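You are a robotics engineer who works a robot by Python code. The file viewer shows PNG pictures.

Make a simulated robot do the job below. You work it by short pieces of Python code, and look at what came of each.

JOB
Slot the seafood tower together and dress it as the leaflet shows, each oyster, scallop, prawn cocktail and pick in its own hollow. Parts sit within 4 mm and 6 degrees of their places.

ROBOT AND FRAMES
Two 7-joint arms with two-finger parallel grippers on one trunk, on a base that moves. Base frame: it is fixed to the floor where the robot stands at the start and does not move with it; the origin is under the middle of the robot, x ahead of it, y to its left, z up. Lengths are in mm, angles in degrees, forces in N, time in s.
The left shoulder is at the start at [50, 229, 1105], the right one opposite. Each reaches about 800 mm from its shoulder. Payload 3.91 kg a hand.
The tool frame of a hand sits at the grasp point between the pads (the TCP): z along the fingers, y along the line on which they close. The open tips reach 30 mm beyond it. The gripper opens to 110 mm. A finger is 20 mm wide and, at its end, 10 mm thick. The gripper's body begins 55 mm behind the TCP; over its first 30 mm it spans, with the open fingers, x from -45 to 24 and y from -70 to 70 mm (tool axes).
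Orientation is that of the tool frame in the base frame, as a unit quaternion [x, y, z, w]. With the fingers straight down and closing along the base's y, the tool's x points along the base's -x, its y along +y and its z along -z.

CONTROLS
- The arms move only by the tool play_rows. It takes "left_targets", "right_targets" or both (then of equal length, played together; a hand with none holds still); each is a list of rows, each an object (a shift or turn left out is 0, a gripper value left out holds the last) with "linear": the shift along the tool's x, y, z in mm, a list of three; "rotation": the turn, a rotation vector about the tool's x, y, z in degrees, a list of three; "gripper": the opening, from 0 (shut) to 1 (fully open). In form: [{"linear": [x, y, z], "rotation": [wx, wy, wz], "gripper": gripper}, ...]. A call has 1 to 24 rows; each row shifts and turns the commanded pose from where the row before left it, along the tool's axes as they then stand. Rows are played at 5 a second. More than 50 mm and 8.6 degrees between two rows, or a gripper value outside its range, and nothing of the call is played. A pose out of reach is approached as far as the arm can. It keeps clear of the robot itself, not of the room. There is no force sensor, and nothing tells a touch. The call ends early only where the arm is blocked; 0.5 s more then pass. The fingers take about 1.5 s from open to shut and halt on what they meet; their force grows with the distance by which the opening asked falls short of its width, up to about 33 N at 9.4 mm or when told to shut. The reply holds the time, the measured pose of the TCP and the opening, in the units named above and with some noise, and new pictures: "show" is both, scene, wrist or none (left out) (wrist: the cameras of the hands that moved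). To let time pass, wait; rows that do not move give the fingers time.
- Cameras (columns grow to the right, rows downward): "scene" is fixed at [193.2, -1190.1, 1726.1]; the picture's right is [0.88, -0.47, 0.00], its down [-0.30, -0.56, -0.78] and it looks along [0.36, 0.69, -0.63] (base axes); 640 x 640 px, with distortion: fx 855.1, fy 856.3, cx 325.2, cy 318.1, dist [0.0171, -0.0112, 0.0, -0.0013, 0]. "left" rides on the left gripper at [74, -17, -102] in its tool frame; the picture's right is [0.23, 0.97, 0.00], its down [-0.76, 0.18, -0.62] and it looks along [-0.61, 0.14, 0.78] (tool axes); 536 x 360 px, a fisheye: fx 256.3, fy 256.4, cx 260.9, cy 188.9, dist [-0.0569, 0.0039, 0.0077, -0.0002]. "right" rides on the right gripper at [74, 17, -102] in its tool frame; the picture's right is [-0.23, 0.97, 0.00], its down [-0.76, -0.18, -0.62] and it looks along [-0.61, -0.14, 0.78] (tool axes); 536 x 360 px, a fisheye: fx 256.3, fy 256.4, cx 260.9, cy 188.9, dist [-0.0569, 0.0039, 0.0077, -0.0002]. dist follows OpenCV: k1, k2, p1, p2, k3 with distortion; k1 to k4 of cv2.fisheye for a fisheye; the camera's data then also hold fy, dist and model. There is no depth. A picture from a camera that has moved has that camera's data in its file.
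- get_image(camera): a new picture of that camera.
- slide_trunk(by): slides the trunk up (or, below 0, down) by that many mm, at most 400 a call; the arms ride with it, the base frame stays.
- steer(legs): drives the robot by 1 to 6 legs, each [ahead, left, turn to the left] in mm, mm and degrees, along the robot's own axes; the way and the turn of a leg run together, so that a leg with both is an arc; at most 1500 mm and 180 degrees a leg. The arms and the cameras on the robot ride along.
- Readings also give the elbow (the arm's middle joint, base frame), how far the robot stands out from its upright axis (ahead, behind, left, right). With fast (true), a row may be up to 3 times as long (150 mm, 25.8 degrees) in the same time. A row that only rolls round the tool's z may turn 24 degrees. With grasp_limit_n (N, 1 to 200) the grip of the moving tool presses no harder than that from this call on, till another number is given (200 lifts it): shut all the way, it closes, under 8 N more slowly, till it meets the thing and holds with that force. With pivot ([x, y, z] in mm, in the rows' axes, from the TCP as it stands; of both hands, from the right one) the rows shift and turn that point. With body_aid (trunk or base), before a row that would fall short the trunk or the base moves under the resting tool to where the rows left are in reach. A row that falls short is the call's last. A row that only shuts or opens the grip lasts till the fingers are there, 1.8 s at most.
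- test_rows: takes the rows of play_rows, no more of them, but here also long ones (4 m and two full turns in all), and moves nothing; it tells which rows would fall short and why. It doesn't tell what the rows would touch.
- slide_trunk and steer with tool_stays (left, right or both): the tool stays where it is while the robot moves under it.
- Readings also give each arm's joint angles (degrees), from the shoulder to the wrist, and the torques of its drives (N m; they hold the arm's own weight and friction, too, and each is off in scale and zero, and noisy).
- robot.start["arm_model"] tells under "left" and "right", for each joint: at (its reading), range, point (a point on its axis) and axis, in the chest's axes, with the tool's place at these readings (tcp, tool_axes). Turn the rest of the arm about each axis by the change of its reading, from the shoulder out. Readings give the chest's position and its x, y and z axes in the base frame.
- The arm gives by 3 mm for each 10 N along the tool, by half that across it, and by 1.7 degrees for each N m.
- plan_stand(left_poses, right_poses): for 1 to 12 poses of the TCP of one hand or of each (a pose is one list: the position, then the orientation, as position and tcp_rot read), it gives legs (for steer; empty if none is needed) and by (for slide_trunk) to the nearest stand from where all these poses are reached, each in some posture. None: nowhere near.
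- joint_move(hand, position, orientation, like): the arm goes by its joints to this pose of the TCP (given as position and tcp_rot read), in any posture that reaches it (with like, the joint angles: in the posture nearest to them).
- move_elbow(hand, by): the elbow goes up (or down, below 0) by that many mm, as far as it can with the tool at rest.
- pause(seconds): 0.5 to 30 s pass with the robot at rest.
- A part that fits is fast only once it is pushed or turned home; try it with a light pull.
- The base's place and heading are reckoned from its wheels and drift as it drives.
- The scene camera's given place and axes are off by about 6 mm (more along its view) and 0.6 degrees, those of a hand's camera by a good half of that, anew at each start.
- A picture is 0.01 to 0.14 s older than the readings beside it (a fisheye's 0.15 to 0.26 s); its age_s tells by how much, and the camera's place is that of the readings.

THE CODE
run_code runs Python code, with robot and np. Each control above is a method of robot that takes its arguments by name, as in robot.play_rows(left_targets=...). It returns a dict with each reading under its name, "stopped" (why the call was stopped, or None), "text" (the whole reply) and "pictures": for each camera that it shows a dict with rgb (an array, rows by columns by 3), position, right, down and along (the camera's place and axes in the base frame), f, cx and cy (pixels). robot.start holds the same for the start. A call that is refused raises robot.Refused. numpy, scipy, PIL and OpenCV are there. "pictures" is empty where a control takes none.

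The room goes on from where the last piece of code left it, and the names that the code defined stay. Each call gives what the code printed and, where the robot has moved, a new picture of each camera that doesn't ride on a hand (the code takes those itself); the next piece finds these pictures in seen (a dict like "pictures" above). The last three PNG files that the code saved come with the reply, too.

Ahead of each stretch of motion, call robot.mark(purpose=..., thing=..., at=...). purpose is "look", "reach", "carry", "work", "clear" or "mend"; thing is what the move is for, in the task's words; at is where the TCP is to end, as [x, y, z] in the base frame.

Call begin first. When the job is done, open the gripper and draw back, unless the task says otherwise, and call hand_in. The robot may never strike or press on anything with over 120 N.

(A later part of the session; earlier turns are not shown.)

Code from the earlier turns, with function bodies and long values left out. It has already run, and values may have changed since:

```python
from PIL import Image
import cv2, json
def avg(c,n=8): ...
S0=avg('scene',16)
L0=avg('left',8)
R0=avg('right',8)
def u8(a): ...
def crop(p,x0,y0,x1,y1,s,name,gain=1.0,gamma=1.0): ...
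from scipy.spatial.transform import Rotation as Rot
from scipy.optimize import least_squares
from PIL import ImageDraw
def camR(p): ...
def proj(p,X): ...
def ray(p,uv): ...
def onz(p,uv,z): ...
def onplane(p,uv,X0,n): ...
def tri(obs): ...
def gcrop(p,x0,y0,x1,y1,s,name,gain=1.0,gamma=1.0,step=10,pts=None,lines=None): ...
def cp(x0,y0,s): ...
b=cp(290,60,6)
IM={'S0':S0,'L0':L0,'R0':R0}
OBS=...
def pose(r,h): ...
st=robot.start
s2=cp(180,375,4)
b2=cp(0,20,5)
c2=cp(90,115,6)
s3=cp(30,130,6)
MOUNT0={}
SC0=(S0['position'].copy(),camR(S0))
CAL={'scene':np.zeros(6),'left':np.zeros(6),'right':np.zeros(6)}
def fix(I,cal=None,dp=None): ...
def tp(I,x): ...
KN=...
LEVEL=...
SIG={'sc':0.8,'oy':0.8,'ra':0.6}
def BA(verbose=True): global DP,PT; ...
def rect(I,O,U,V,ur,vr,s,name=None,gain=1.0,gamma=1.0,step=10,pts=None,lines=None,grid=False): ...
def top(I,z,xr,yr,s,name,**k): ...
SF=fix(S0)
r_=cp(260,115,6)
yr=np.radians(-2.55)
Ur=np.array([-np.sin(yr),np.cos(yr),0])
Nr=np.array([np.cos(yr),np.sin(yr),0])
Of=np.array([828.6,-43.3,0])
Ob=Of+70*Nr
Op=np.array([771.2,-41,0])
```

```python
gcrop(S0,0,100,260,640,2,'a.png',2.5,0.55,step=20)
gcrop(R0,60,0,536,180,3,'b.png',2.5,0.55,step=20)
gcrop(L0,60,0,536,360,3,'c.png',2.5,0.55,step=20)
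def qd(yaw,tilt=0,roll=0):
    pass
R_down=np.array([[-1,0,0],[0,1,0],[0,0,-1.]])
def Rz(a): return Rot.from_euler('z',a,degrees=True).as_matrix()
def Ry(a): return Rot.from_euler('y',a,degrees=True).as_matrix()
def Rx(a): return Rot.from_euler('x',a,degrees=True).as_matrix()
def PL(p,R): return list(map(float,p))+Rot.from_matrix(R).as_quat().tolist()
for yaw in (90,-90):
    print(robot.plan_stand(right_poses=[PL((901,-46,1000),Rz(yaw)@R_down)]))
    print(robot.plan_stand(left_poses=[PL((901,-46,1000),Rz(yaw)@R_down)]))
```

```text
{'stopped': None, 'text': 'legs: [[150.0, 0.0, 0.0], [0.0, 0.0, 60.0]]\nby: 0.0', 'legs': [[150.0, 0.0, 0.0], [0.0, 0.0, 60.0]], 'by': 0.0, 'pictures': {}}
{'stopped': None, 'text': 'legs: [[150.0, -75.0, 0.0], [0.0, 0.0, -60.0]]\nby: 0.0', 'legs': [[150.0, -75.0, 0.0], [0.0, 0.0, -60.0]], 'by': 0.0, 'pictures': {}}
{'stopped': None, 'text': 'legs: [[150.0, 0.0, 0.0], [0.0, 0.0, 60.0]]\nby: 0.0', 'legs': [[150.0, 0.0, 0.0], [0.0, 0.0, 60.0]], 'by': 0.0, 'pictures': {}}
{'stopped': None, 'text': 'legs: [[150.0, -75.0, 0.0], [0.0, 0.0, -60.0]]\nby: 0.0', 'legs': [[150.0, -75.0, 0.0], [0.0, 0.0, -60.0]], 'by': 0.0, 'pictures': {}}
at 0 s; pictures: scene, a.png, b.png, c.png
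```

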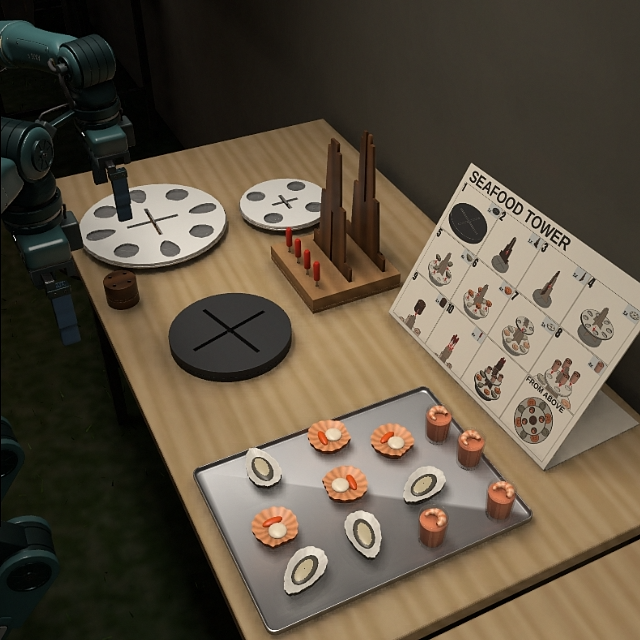

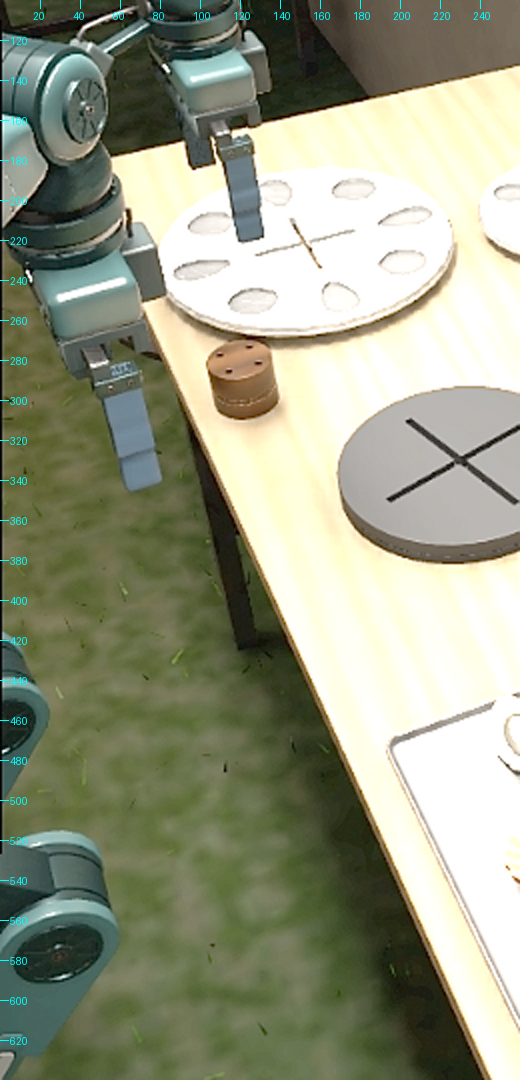

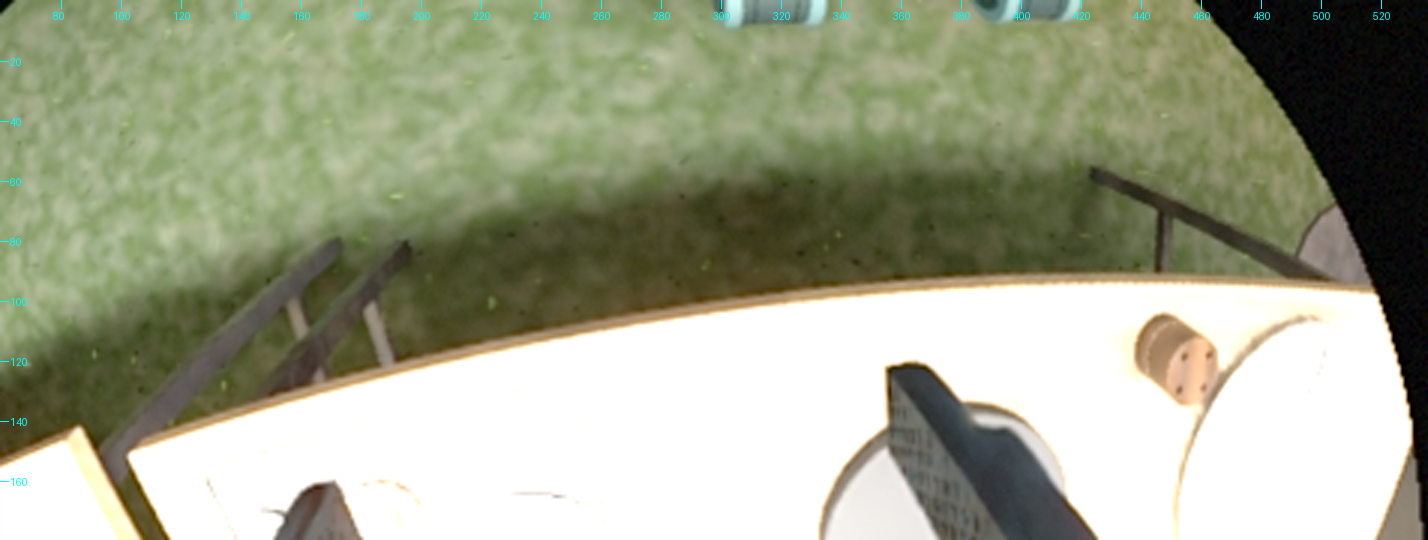

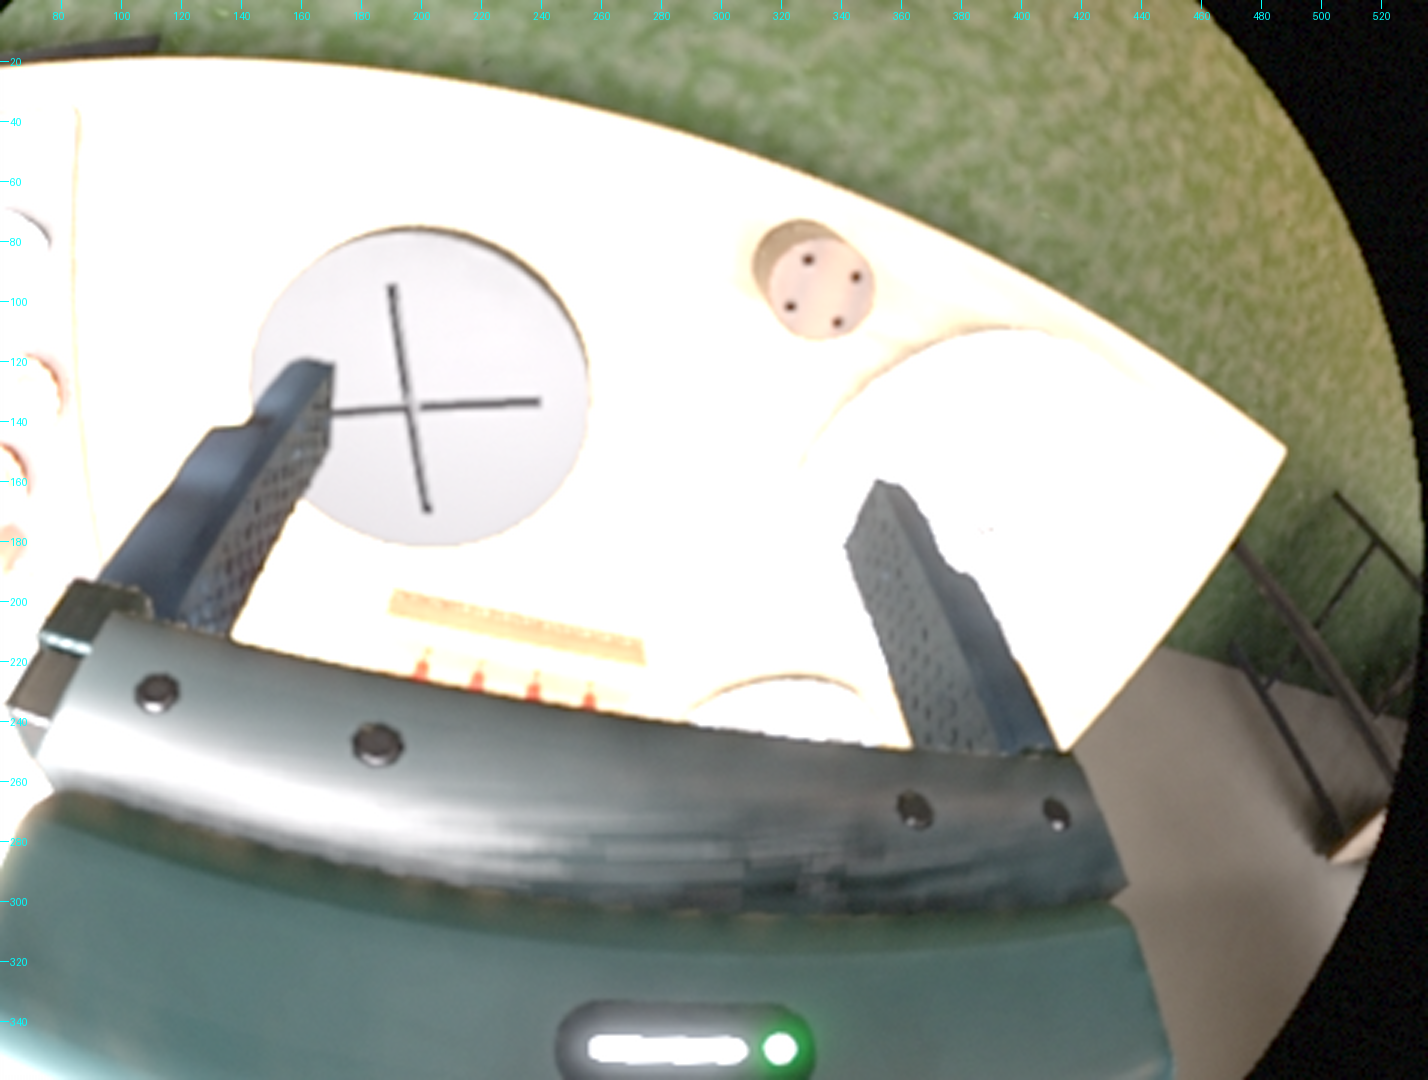

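```python
print(tri([(fix(S0),np.array([46,538.])),(fix(R0),np.array([317,9.]))]))
print(tri([(fix(S0),np.array([10,440.])),(fix(R0),np.array([402,7.]))]))
AM=robot.start['arm_model']
MOD={}
for h in ('left','right'):
    m=AM[h]; ax=np.array(m['axis']); ax/=np.linalg.norm(ax,axis=1)[:,None]
    MOD[h]=dict(at=np.array(m['at']),rng=np.array(m['range']),pt=np.array(m['point']),ax=ax,tcp=np.array(m['tcp']),R=np.array(m['tool_axes']).T)
def rodr(a,t):
    K=np.array([[0,-a[2],a[1]],[a[2],0,-a[0]],[-a[1],a[0],0]]); return np.eye(3)+np.sin(t)*K+(1-np.cos(t))*K@K
def fk(h,q,full=False):
    m=MOD[h]; R=np.eye(3); t=np.zeros(3); P=[];A=[]
    for i in range(7):
        P.append(R@m['pt'][i]+t); A.append(R@m['ax'][i])
        Ri=rodr(m['ax'][i],np.radians(q[i]-m['at'][i])); ti=m['pt'][i]-Ri@m['pt'][i]
        t=R@ti+t; R=R@Ri
    p=R@m['tcp']+t; Rt=R@m['R']
    return (p,Rt,np.array(P),np.array(A)) if full else (p,Rt)
def ik(h,p,R,q0,it=60,mid=0.0):
    m=MOD[h]; q=np.array(q0,float); lo,hi=m['rng'][:,0]+2,m['rng'][:,1]-2
    for k in range(it):
        pp,RR,P,A=fk(h,q,True)
        e=np.r_[(p-pp)/200,Rot.from_matrix(R@RR.T).as_rotvec()]
        if np.linalg.norm(e)<1e-4 and k>3: break
        J=np.vstack([np.cross(A,pp-P).T/200,A.T])
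        act=np.ones(7)
        for _ in range(3):
            Jw=J*act; Ji=Jw.T@np.linalg.inv(Jw@Jw.T+1e-4*np.eye(6))
            dq=np.degrees(Ji@e)
            if mid: 
                g=-((q-(lo+hi)/2)/((hi-lo)/2))**5*mid*act
                dq+=(np.eye(7)-Ji@Jw)@g
            bad=((q<=lo)&(dq<0))|((q>=hi)&(dq>0))
            if not bad.any(): break
            act[bad]=0
        n=np.abs(dq).max()
        if n>15: dq*=15/n
        q=np.clip(q+dq,lo,hi)
    pp,RR=fk(h,q)
    return q,np.linalg.norm(p-pp),np.degrees(np.linalg.norm(Rot.from_matrix(R@RR.T).as_rotvec()))
for h in ('left','right'):
    for q in ([0,0,0,0,0,0,0],[0,0,0,90,0,0,0]):
        p,R,P,A=fk(h,q,True); print(h,q,p,'\n',R,'\n',P[[1,3,5]])
```

```text
(array([ 205.6, -154.4,  468.9]), [array([ 4.1, -1.5]), array([-0.5, -2.3])])
(array([203.2, 135.3, 443.1]), [array([ 3.9, -1.2]), array([-0.2, -2.2])])
left [0, 0, 0, 0, 0, 0, 0] [  50.1  229.1 -799.9] 
 [[-1. -0.  0.]
 [-0.  1.  0.]
 [-0.  0. -1.]] 
 [[  50.   229.     0. ]
 [  70.   229.  -310. ]
 [  50.   229.  -609.9]]
left [0, 0, 0, 90, 0, 0, 0] [ 560.   229.1 -329.9] 
 [[ 0. -0.  1.]
 [ 0.  1.  0.]
 [-1.  0.  0.]] 
 [[  50.   229.     0. ]
 [  70.   229.  -310. ]
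 [ 370.   229.1 -330. ]]
right [0, 0, 0, 0, 0, 0, 0] [  50.1 -229.  -800.1] 
 [[-1. -0.  0.]
 [-0.  1.  0.]
 [-0.  0. -1.]] 
 [[  50.  -229.     0. ]
 [  70.  -229.  -310. ]
 [  50.  -229.  -610.1]]
right [0, 0, 0, 90, 0, 0, 0] [ 560.1 -228.9 -330. ] 
 [[ 0. -0.  1.]
 [ 0.  1.  0.]
 [-1.  0.  0.]] 
 [[  50.  -229.     0. ]
 [  70.  -229.  -310. ]
 [ 370.1 -229.  -330. ]]
at 0 s; pictures: none, as the robot has not moved
```

```python
import time
CMD={h:pose(robot.start,h) for h in ('left','right')}
for h in CMD: CMD[h]=(CMD[h][0],R_down.copy())
def row(p0,R0,p1,R1,g=None):
    r={'linear':(R0.T@(np.array(p1,float)-p0)).tolist(),'rotation':np.degrees(Rot.from_matrix(R0.T@R1).as_rotvec()).tolist()}
    if g is not None: r['gripper']=float(g)
    return r
def rows_from(p0,R0,poses):
    out=[]
    for w in poses:
        out.append(row(p0,R0,w[0],w[1],w[2] if len(w)>2 else None)); p0,R0=np.array(w[0],float),w[1]
    return out
def test(h,poses,start=None):
    p0,R0=CMD[h] if start is None else start
    return robot.test_rows(**{h+'_targets':rows_from(p0,R0,poses)})
for z in (760,860,960):
    W=[((330,-50,z),Rz(180)@R_down)] if False else [((330,-100,z),R_down)]
    W+=[((x,-100+min(100,(330-x)),z),R_down) for x in range(310,0,-20)]
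    r=test('right',W); print(z,r['text'])
```

```text
760 right hand would fall short: row 1, 2, 3, 4, 5, 6, 7, 8, 9, 10, 11, 12, 13, 14, 15, 16, 17 (row 1: joint 1, 2 at its end (1 is at the shoulder); short by 85.0 mm and 0.0 degrees; no clear posture reaches the last pose from here; it does with the base 200.0 mm ahead and 0.0 to the left; with body_aid the robot looks for a place from which the rows are in reach)
860 right hand would fall short: row 1, 2, 3, 4, 5, 6, 7, 8, 9, 10, 11, 12, 13, 14, 15, 16, 17 (row 1: joint 1, 2 at its end (1 is at the shoulder); short by 24.0 mm and 0.0 degrees; no clear posture reaches the last pose from here; it does with the base 200.0 mm ahead and 0.0 to the left; with body_aid the robot looks for a place from which the rows are in reach)
960 right hand would fall short: row 2, 3, 4, 5, 6, 7, 8, 9, 10, 11, 12, 13, 14, 15, 16, 17 (row 2: joint 1, 2 at its end (1 is at the shoulder); short by 8.0 mm and 0.0 degrees; no clear posture reaches the last pose from here; it does with the base 200.0 mm ahead and 0.0 to the left and the trunk moved by 150.0; with body_aid the robot looks for a place from which the rows are in reach)
at 0 s; pictures: scene
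```

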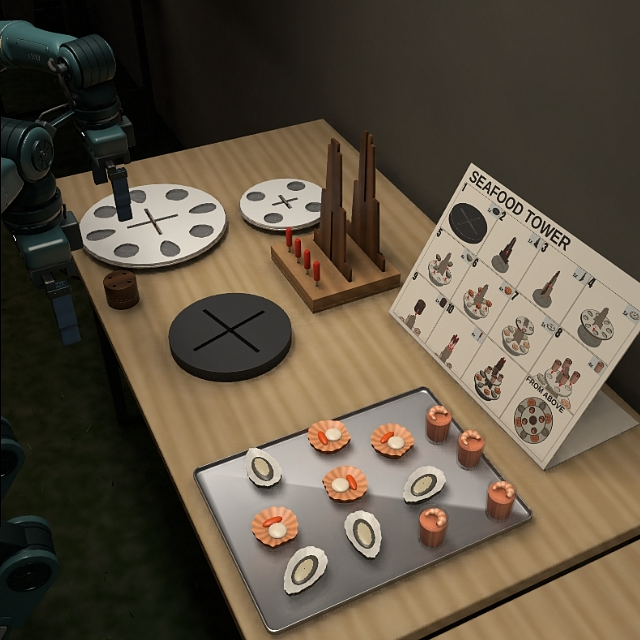

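```python
for x in (750,800,830,860,890,920,950,1000):
    r=robot.plan_stand(left_poses=[PL((x,229,1000),R_down)],right_poses=[PL((x,-229,1000),R_down)])
    print(x,r['text'].replace('\n',' '))
```

```text
750 legs: [[225.0, 0.0, 0.0]] by: 0.0
800 legs: [[225.0, 0.0, 0.0]] by: 0.0
830 legs: [[225.0, 0.0, 0.0]] by: 0.0
860 legs: None by: None
890 legs: None by: None
920 legs: None by: None
950 legs: None by: None
1000 legs: None by: None
at 0 s; pictures: scene
```

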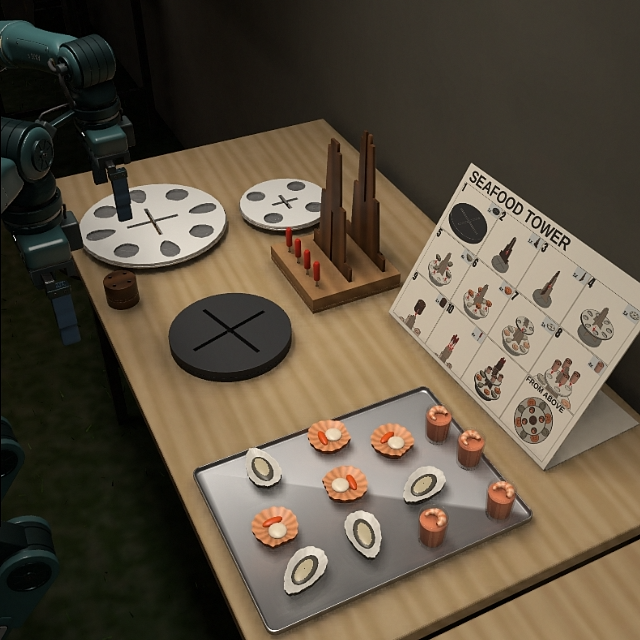

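```python
for hd in (15,30,-15,-30):
  for d,e in ((225,0),(225,75),(225,150),(225,-150),(300,150)):
    c0=np.array([d,e,0.]);R=Rz(hd)
    r=robot.plan_stand(left_poses=[PL(c0+R@np.array([605,229,1000]),R@R_down)],right_poses=[PL(c0+R@np.array([605,-229,1000]),R@R_down)])
    print(hd,d,e,r['text'].replace('\n',' '))
```

```text
15 225 0 legs: [[225.0, 150.0, 0.0], [0.0, 0.0, 15.0]] by: 0.0
15 225 75 legs: [[225.0, 225.0, 0.0], [0.0, 0.0, 15.0]] by: 0.0
15 225 150 legs: [[225.0, 300.0, 0.0], [0.0, 0.0, 15.0]] by: 0.0
15 225 -150 legs: [[225.0, 0.0, 0.0], [0.0, 0.0, 15.0]] by: 0.0
15 300 150 legs: None by: None
30 225 0 legs: [[225.0, 300.0, 0.0], [0.0, 0.0, 15.0]] by: 0.0
30 225 75 legs: [[225.0, 300.0, 0.0], [0.0, 0.0, 15.0]] by: 0.0
30 225 150 legs: [[225.0, 300.0, 0.0], [0.0, 0.0, 15.0]] by: 0.0
30 225 -150 legs: [[225.0, 150.0, 0.0], [0.0, 0.0, 15.0]] by: 0.0
30 300 150 legs: None by: None
-15 225 0 legs: [[225.0, -150.0, 0.0], [0.0, 0.0, -15.0]] by: 0.0
-15 225 75 legs: [[225.0, -75.0, 0.0], [0.0, 0.0, -15.0]] by: 0.0
-15 225 150 legs: [[225.0, 0.0, 0.0], [0.0, 0.0, -15.0]] by: 0.0
-15 225 -150 legs: [[225.0, -300.0, 0.0], [0.0, 0.0, -15.0]] by: 0.0
-15 300 150 legs: None by: None
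-30 225 0 legs: [[225.0, -225.0, 0.0], [0.0, 0.0, -15.0]] by: 0.0
-30 225 75 legs: [[225.0, -150.0, 0.0], [0.0, 0.0, -15.0]] by: 0.0
-30 225 150 legs: [[225.0, -75.0, 0.0], [0.0, 0.0, -15.0]] by: 0.0
-30 225 -150 legs: [[225.0, -375.0, 0.0], [0.0, 0.0, -15.0]] by: 0.0
-30 300 150 legs: None by: None
at 0 s; pictures: scene
```

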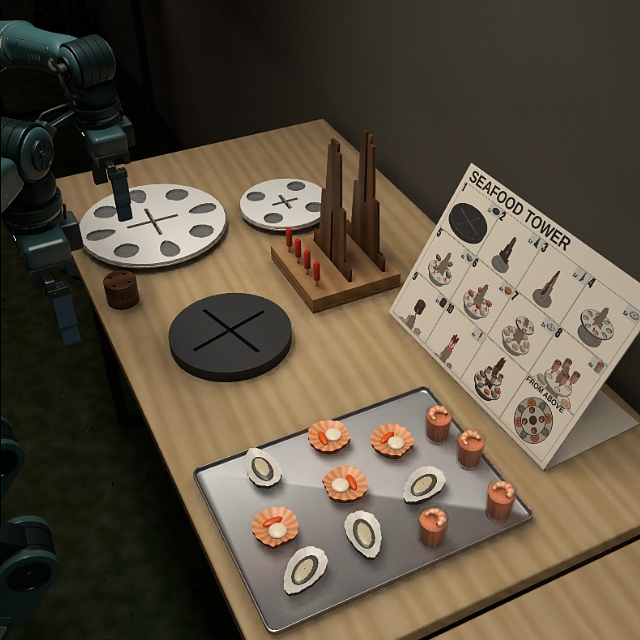

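```python
SF=fix(S0)
bl=onz(SF,(389.5,315),751)[0]; br=onz(SF,(544,469),751)[0]; bk=onz(SF,(637,423),751)[0]
print('leaflet',bl,br,bk)
u=(br-bl)/np.linalg.norm(br-bl); print('top-left',onplane(SF,(472,163),bl,u))
def to_chest(stand,p,R):
    x,y,hd,z=stand; Q=Rz(hd); return Q.T@(np.array(p,float)-[x,y,z]),Q.T@R
rng=np.random.default_rng(0)
def margin(h,q): 
    m=MOD[h]['rng']; return np.minimum(q-m[:,0],m[:,1]-q).min()
def sols(h,stand,p,R,n=25,mid=3):
    pc,Rc=to_chest(stand,p,R); out=[]
    m=MOD[h]['rng']
    for i in range(n):
        q0=m[:,0]+rng.random(7)*(m[:,1]-m[:,0])
        q,e,a=ik(h,pc,Rc,q0,it=80,mid=mid)
        if e<1 and a<0.5 and not any(np.abs(q-o).max()<20 for o in out): out.append(q)
    return sorted(out,key=lambda q:-margin(h,q))
def elbow_w(h,stand,q):
    P=fk(h,q,True)[2]; return P[3]@Rz(stand[2]).T+[stand[0],stand[1],stand[3]]
def show(h,stand,nm,p,R,k=3):
    S=sols(h,stand,p,R)
    print(nm,h,'none' if not S else '')
    for q in S[:k]: print('    ',q.round(0),'m',round(margin(h,q)),'elb',elbow_w(h,stand,q).round(0))
# tool frame: psi yaw, tilt>0 leans the fingers toward tool -x (camera underneath), tilt<0 camera on top
def TR(psi,tilt=0): return Rz(psi)@R_down@Ry(-tilt)
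print(TR(0,30)[:,2])
stand=(225,100,15,1104)
show('right',stand,'p1 rack',(901,-46,1005),TR(87.5))
show('right',stand,'p1 lift',(901,-46,1095),TR(87.5))
show('right',stand,'p1 tower',(584,-130,1005),TR(14))
for t in (60,90):
  for nm,ps,tl in (('camunder',87.5,t),('camtop',-92.5,-t)):
    show('right',stand,f'p2 rack {nm} {t}',(834,-70,990),TR(ps,tl),2)
    show('right',stand,'  high',(590,-155,1280),TR(ps+16.5,tl),2)
    show('right',stand,'  low',(590,-155,990),TR(ps+16.5,tl),2)
```

```text
leaflet [ 860.4 -205.9  751. ] [ 871.9 -617.6  751. ] [1058.5 -614.5  751. ]
top-left [[1010.  -201.7 1015.7]]
[ 0.5  0.  -0.9]
p1 rack right 
     [ 107.   30. -110.   45.  108.  -92.  -59.] m 23 elb [ 628. -171. 1178.]
     [ 113.   26. -129.   45.  -56.   86.  118.] m 18 elb [ 622. -159. 1204.]
     [ 111.  -10.  122.   45. -124.  -86. -100.] m 13 elb [ 605.    4. 1203.]
p1 lift right 
     [117.  -3. 130.  30.  45.  97.  88.] m 17 elb [ 605.  -35. 1234.]
     [ 116.   21. -122.   30.  121. -100.  -68.] m 15 elb [ 619. -130. 1222.]
     [107.  -6.  86.  30.  86. 107.  83.] m 8 elb [ 615.  -18. 1195.]
p1 tower right 
     [   5.  122.    3.  135.  -61.   74. -138.] m 9 elb [ 406. -361. 1269.]
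     [  5. 131.  -1. 135. 125. -65.  36.] m 9 elb [ 394. -333. 1310.]
     [-10. 101.  27. 135. 110. -93.  51.] m 9 elb [ 439. -392. 1170.]
p2 rack camunder 60 right 
     [ 81.  66. -81.  74. -37.  68. 104.] m 47 elb [ 544. -335. 1085.]
     [ 54.  57. -36.  74. -60.  80. 115.] m 35 elb [ 546. -315. 1013.]
  high right 
     [-28.  97.  76.  92. -19. 102. 137.] m 13 elb [ 442. -395. 1154.]
     [103.  81. -49.  92. -24. 105. 144.] m 10 elb [ 469. -386. 1131.]
  low right 
     [ 71. 106. -79. 115. -27.  77.  87.] m 29 elb [ 351. -417. 1130.]
     [ 91. 106. -94. 115. -32.  80.  92.] m 29 elb [ 348. -419. 1101.]
p2 rack camtop 60 right 
     [ 72.  64. -67.  74. -43.  71. -73.] m 44 elb [ 543. -333. 1065.]
     [ 50.  54. -27.  74. -66.  83. -63.] m 32 elb [ 548. -305.  997.]
  high right 
     [-27.  97.  75.  92. -19. 102. -43.] m 13 elb [ 442. -395. 1154.]
     [ 82.  74. -20.  92. -30. 109. -28.] m 6 elb [ 500. -370. 1109.]
  low right 
     [ 97. 106. -99. 115. -33.  81. -86.] m 29 elb [ 348. -418. 1093.]
     [  -1.  130.  -39.  115.    9.   71. -132.] m 17 elb [ 414. -342. 1292.]
p2 rack camunder 90 right 
     [ 69.  64. -79.  68.  -1.  70.  78.] m 45 elb [ 541. -333. 1052.]
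     [ 40.  53. -27.  68. -35.  75.  97.] m 40 elb [ 529. -306.  968.]
  high right 
     [ 94.  96. -60. 101.   3.  84. 124.] m 31 elb [ 397. -412. 1113.]
     [ 19.  77.  29. 101. -12.  85. 140.] m 30 elb [ 446. -393. 1053.]
  low right 
     [ 119.  107. -133.  106.  -11.   85.   78.] m 14 elb [ 352. -414. 1055.]
     [ -14.   43.   36.  106.  142. -102.  -67.] m 13 elb [ 354. -329.  887.]
p2 rack camtop 90 right 
     [ 38.  49. -19.  68. -41.  78. -80.] m 37 elb [ 529. -294.  952.]
     [  90.   63. -114.   68.   17.   71. -113.] m 33 elb [ 553. -327. 1097.]
  high right 
     [-29.  84.  68. 101.  -3.  84. -51.] m 31 elb [ 413. -408. 1090.]
     [ 65. 100. -36. 101.   8.  84. -62.] m 31 elb [ 382. -413. 1137.]
  low right 
     [  25.  104.  -59.  106.    8.   85. -125.] m 30 elb [ 397. -407. 1160.]
     [ -14.  116.  -36.  106.   22.   89. -143.] m 26 elb [ 450. -370. 1224.]
at 0 s; pictures: none, as the robot has not moved
```

```python
robot.mark(purpose='reach',thing='upright panel with the slot at its top',at=[901,-46,1005])
r=robot.steer(legs=[[236,90,15]])
print(r['text']); LAST=r
```

```text
time: 2.1
left_position: [655.4, 189.1, 1058.3]
left_tcp_rot: [-0.129, 0.992, 0.0, 0.0]
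left_gripper_width: 109.9
left_joint angles: [106.3, 4.2, -84.9, 76.8, -75.5, 99.7, -105.5]
left_joint torques: [15.41, 1.76, 6.39, -1.65, -0.15, 0.11, -0.04]
left_elbow: [492.8, 433.8, 1191.7]
right_position: [582.0, -122.7, 1099.5]
right_tcp_rot: [-0.129, 0.992, 0.001, -0.001]
right_gripper_width: 110.2
right_joint angles: [-0.6, 109.8, 30.3, 124.0, -56.5, 101.4, -137.0]
right_joint torques: [4.02, 4.31, 3.05, -1.84, 0.12, 0.0, 0.08]
right_elbow: [409.3, -362.4, 1222.3]
trunk travel left (down, up): [-325.0, 178.0]
robot x, y, heading: [211.8, 118.4, 15.0]
stands out: [490.0, 295.0, 295.0, 589.0]
chest position: [213.8, 120.6, 1104.5]
chest axes: [[0.9665, 0.2566, -0.0002], [-0.2566, 0.9665, -0.0001], [0.0002, 0.0002, 1.0]]
at 2 s; pictures: scene
```

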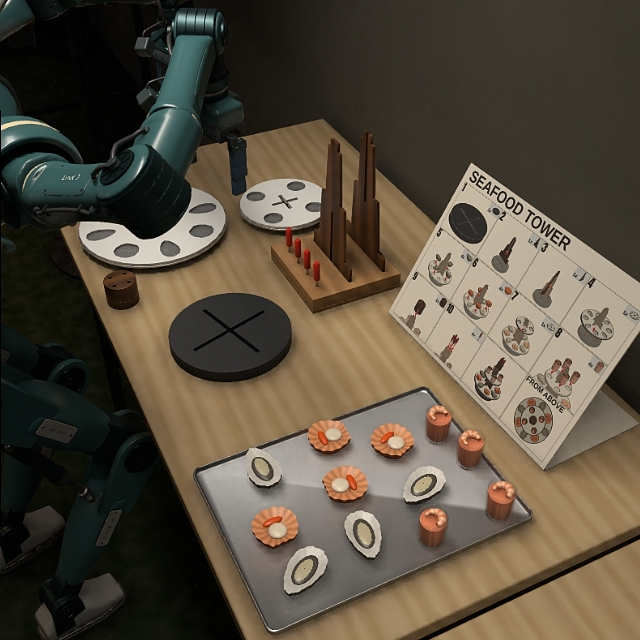

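```python
STAND=1
def snap(name,cam,n=6,reading=None):
    I=avg(cam,n); I['cam']=cam; I['stand']=STAND; I.pop('reading',None)
    if cam!='scene':
        # tool pose implied by the camera's given place
        m=MOUNT0[cam]; Rt=camR(I)@m[1].T; I['tool']=(I['position']-Rt@m[0],Rt)
        rd=LAST if reading is None else reading
        I['read']=pose(rd,cam); I['width']=rd[cam+'_gripper_width']
        d=I['read'][0]-I['tool'][0]
        print(name,'tool',I['tool'][0],'reading-tool',d,np.round(np.degrees(Rot.from_matrix(I['read'][1]@Rt.T).as_rotvec()),2).tolist())
    IM[name]=I; return I
def save(I,name,s=2,gain=1,gamma=0.9):
    H,W=I['rgb'].shape[:2]; return gcrop(I,0,0,W,H,s,name,gain,gamma,step=20 if s>=2 else 0)
L1=snap('L1','left'); R1=snap('R1','right'); S1=snap('S1','scene')
save(L1,'a.png',3); save(R1,'b.png',3)
```

```text
L1 tool [ 657.1  188.4 1059.6] reading-tool [-1.7  0.7 -1.3] [-0.08, -0.04, -0.09]
R1 tool [ 581.8 -124.3 1099.9] reading-tool [ 0.2  1.6 -0.4] [0.32, 0.17, -0.11]
at 2 s; pictures: a.png, b.png
```

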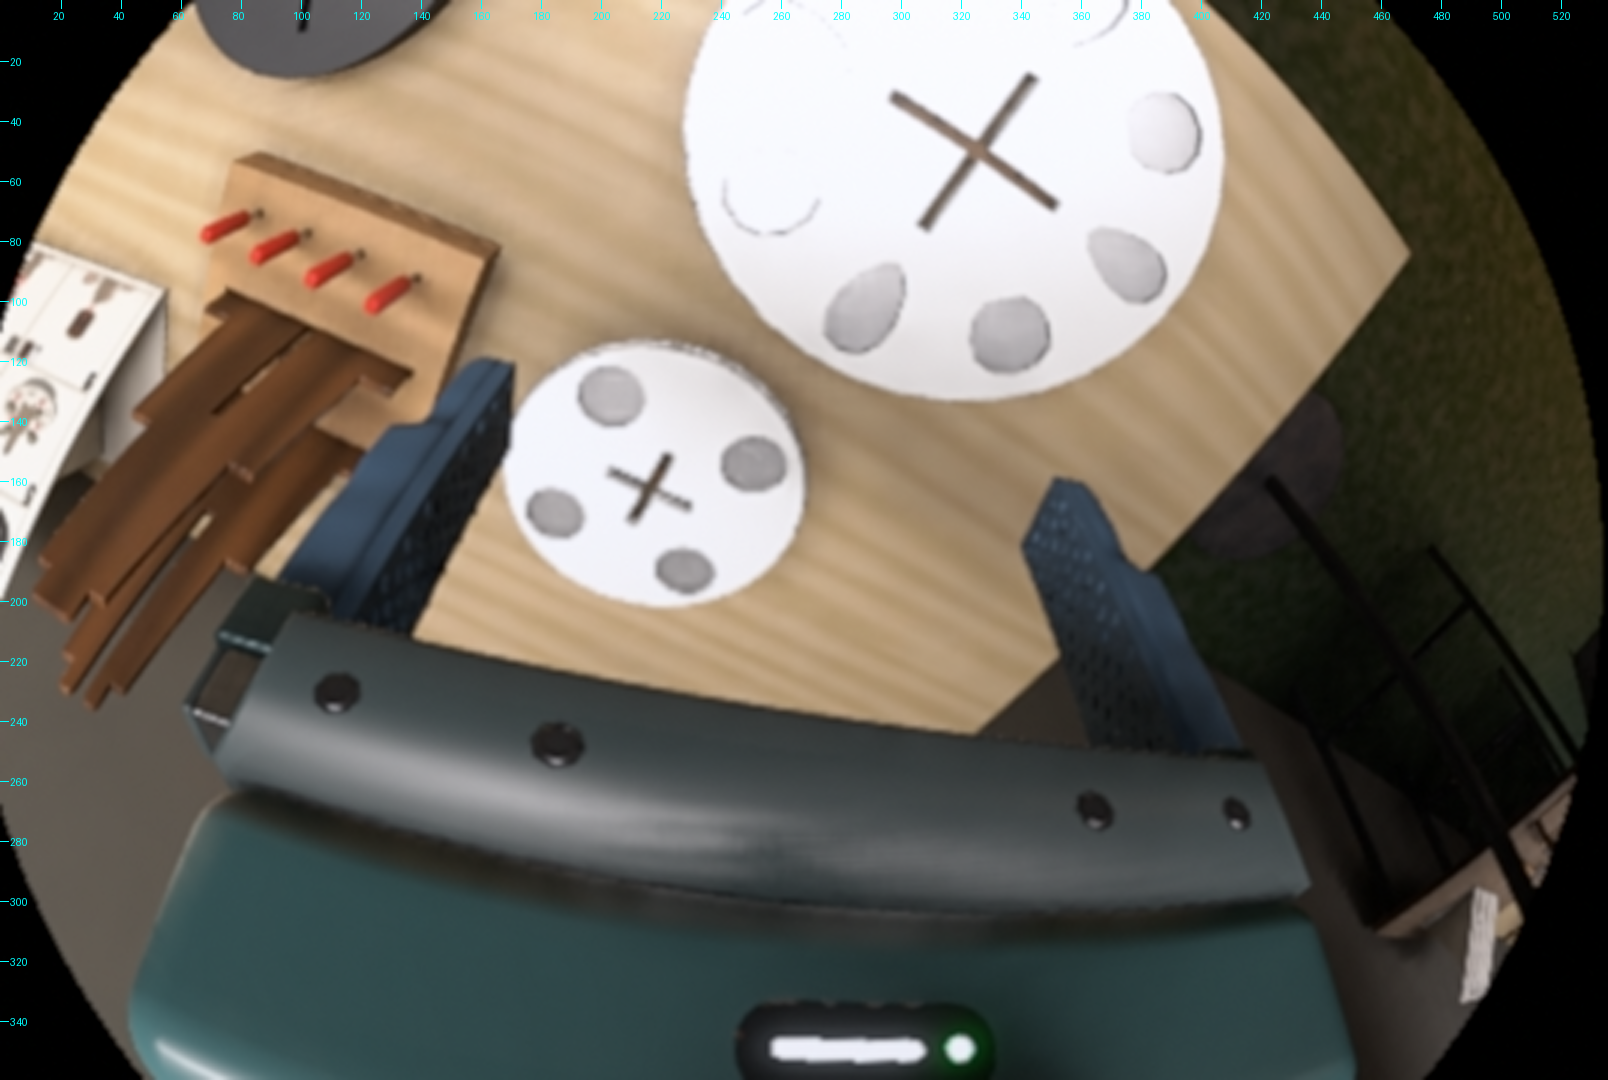

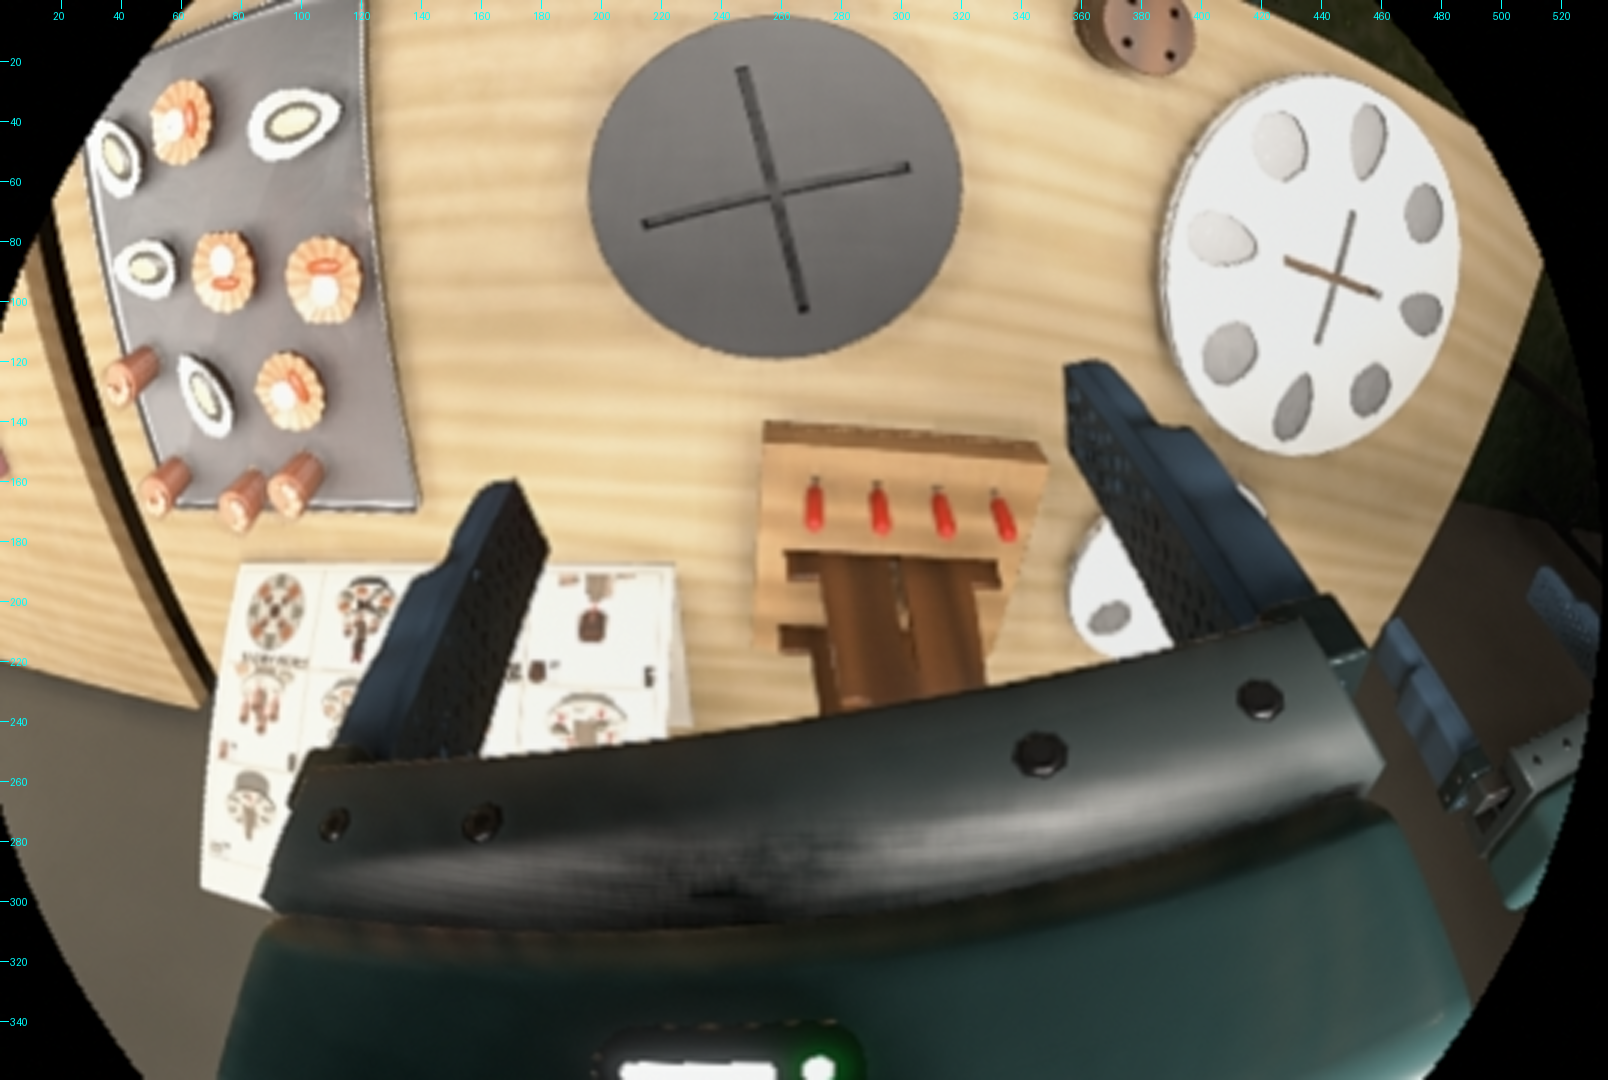

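```python
def mount(sg):
    az=np.radians(13.18)*sg; pt=np.radians(38.54)
    right=np.array([np.sin(az),np.cos(az),0]); along=np.array([-np.sin(pt)*np.cos(az),np.sin(pt)*np.sin(az),np.cos(pt)])
    return np.array([74,-17.3*sg,-102.]),np.array([right,np.cross(along,right),along]).T
MOUNT0={'left':mount(1),'right':mount(-1)}
for n,I in IM.items():
    I.setdefault('stand',0)
    if I['cam']!='scene':
        if 'read' not in I: I['read']=pose(robot.start,I['cam'])
        m=MOUNT0[I['cam']]; Rt=camR(I)@m[1].T; I['tool']=(I['position']-Rt@m[0],Rt)
        print(n,I['tool'][0],I['read'][0]-I['tool'][0],np.round(Rot.from_matrix(Rt@R_down.T).as_rotvec(degrees=True),2).tolist())
gcrop(R1,190,0,410,215,6,'a.png',1.0,1.0)
gcrop(L1,0,40,180,245,6,'b.png',1.3,0.8)
gcrop(L1,160,0,400,210,6,'c.png',1.0,1.5)
```

```text
L0 [ 446.2  -45.8 1059.6] [-0.2 -1.6  0.6] [-0.05, -0.04, -0.04]
R0 [ 294.2 -330.8 1097.8] [-0.5  0.3  2.7] [0.06, 0.05, -0.03]
L1 [ 656.9  190.  1059. ] [-1.5 -0.9 -0.7] [0.04, -0.02, 14.87]
R1 [ 582.4 -124.4 1097.2] [-0.4  1.7  2.3] [-0.04, -0.05, 14.9]
at 2 s; pictures: a.png, b.png, c.png
```

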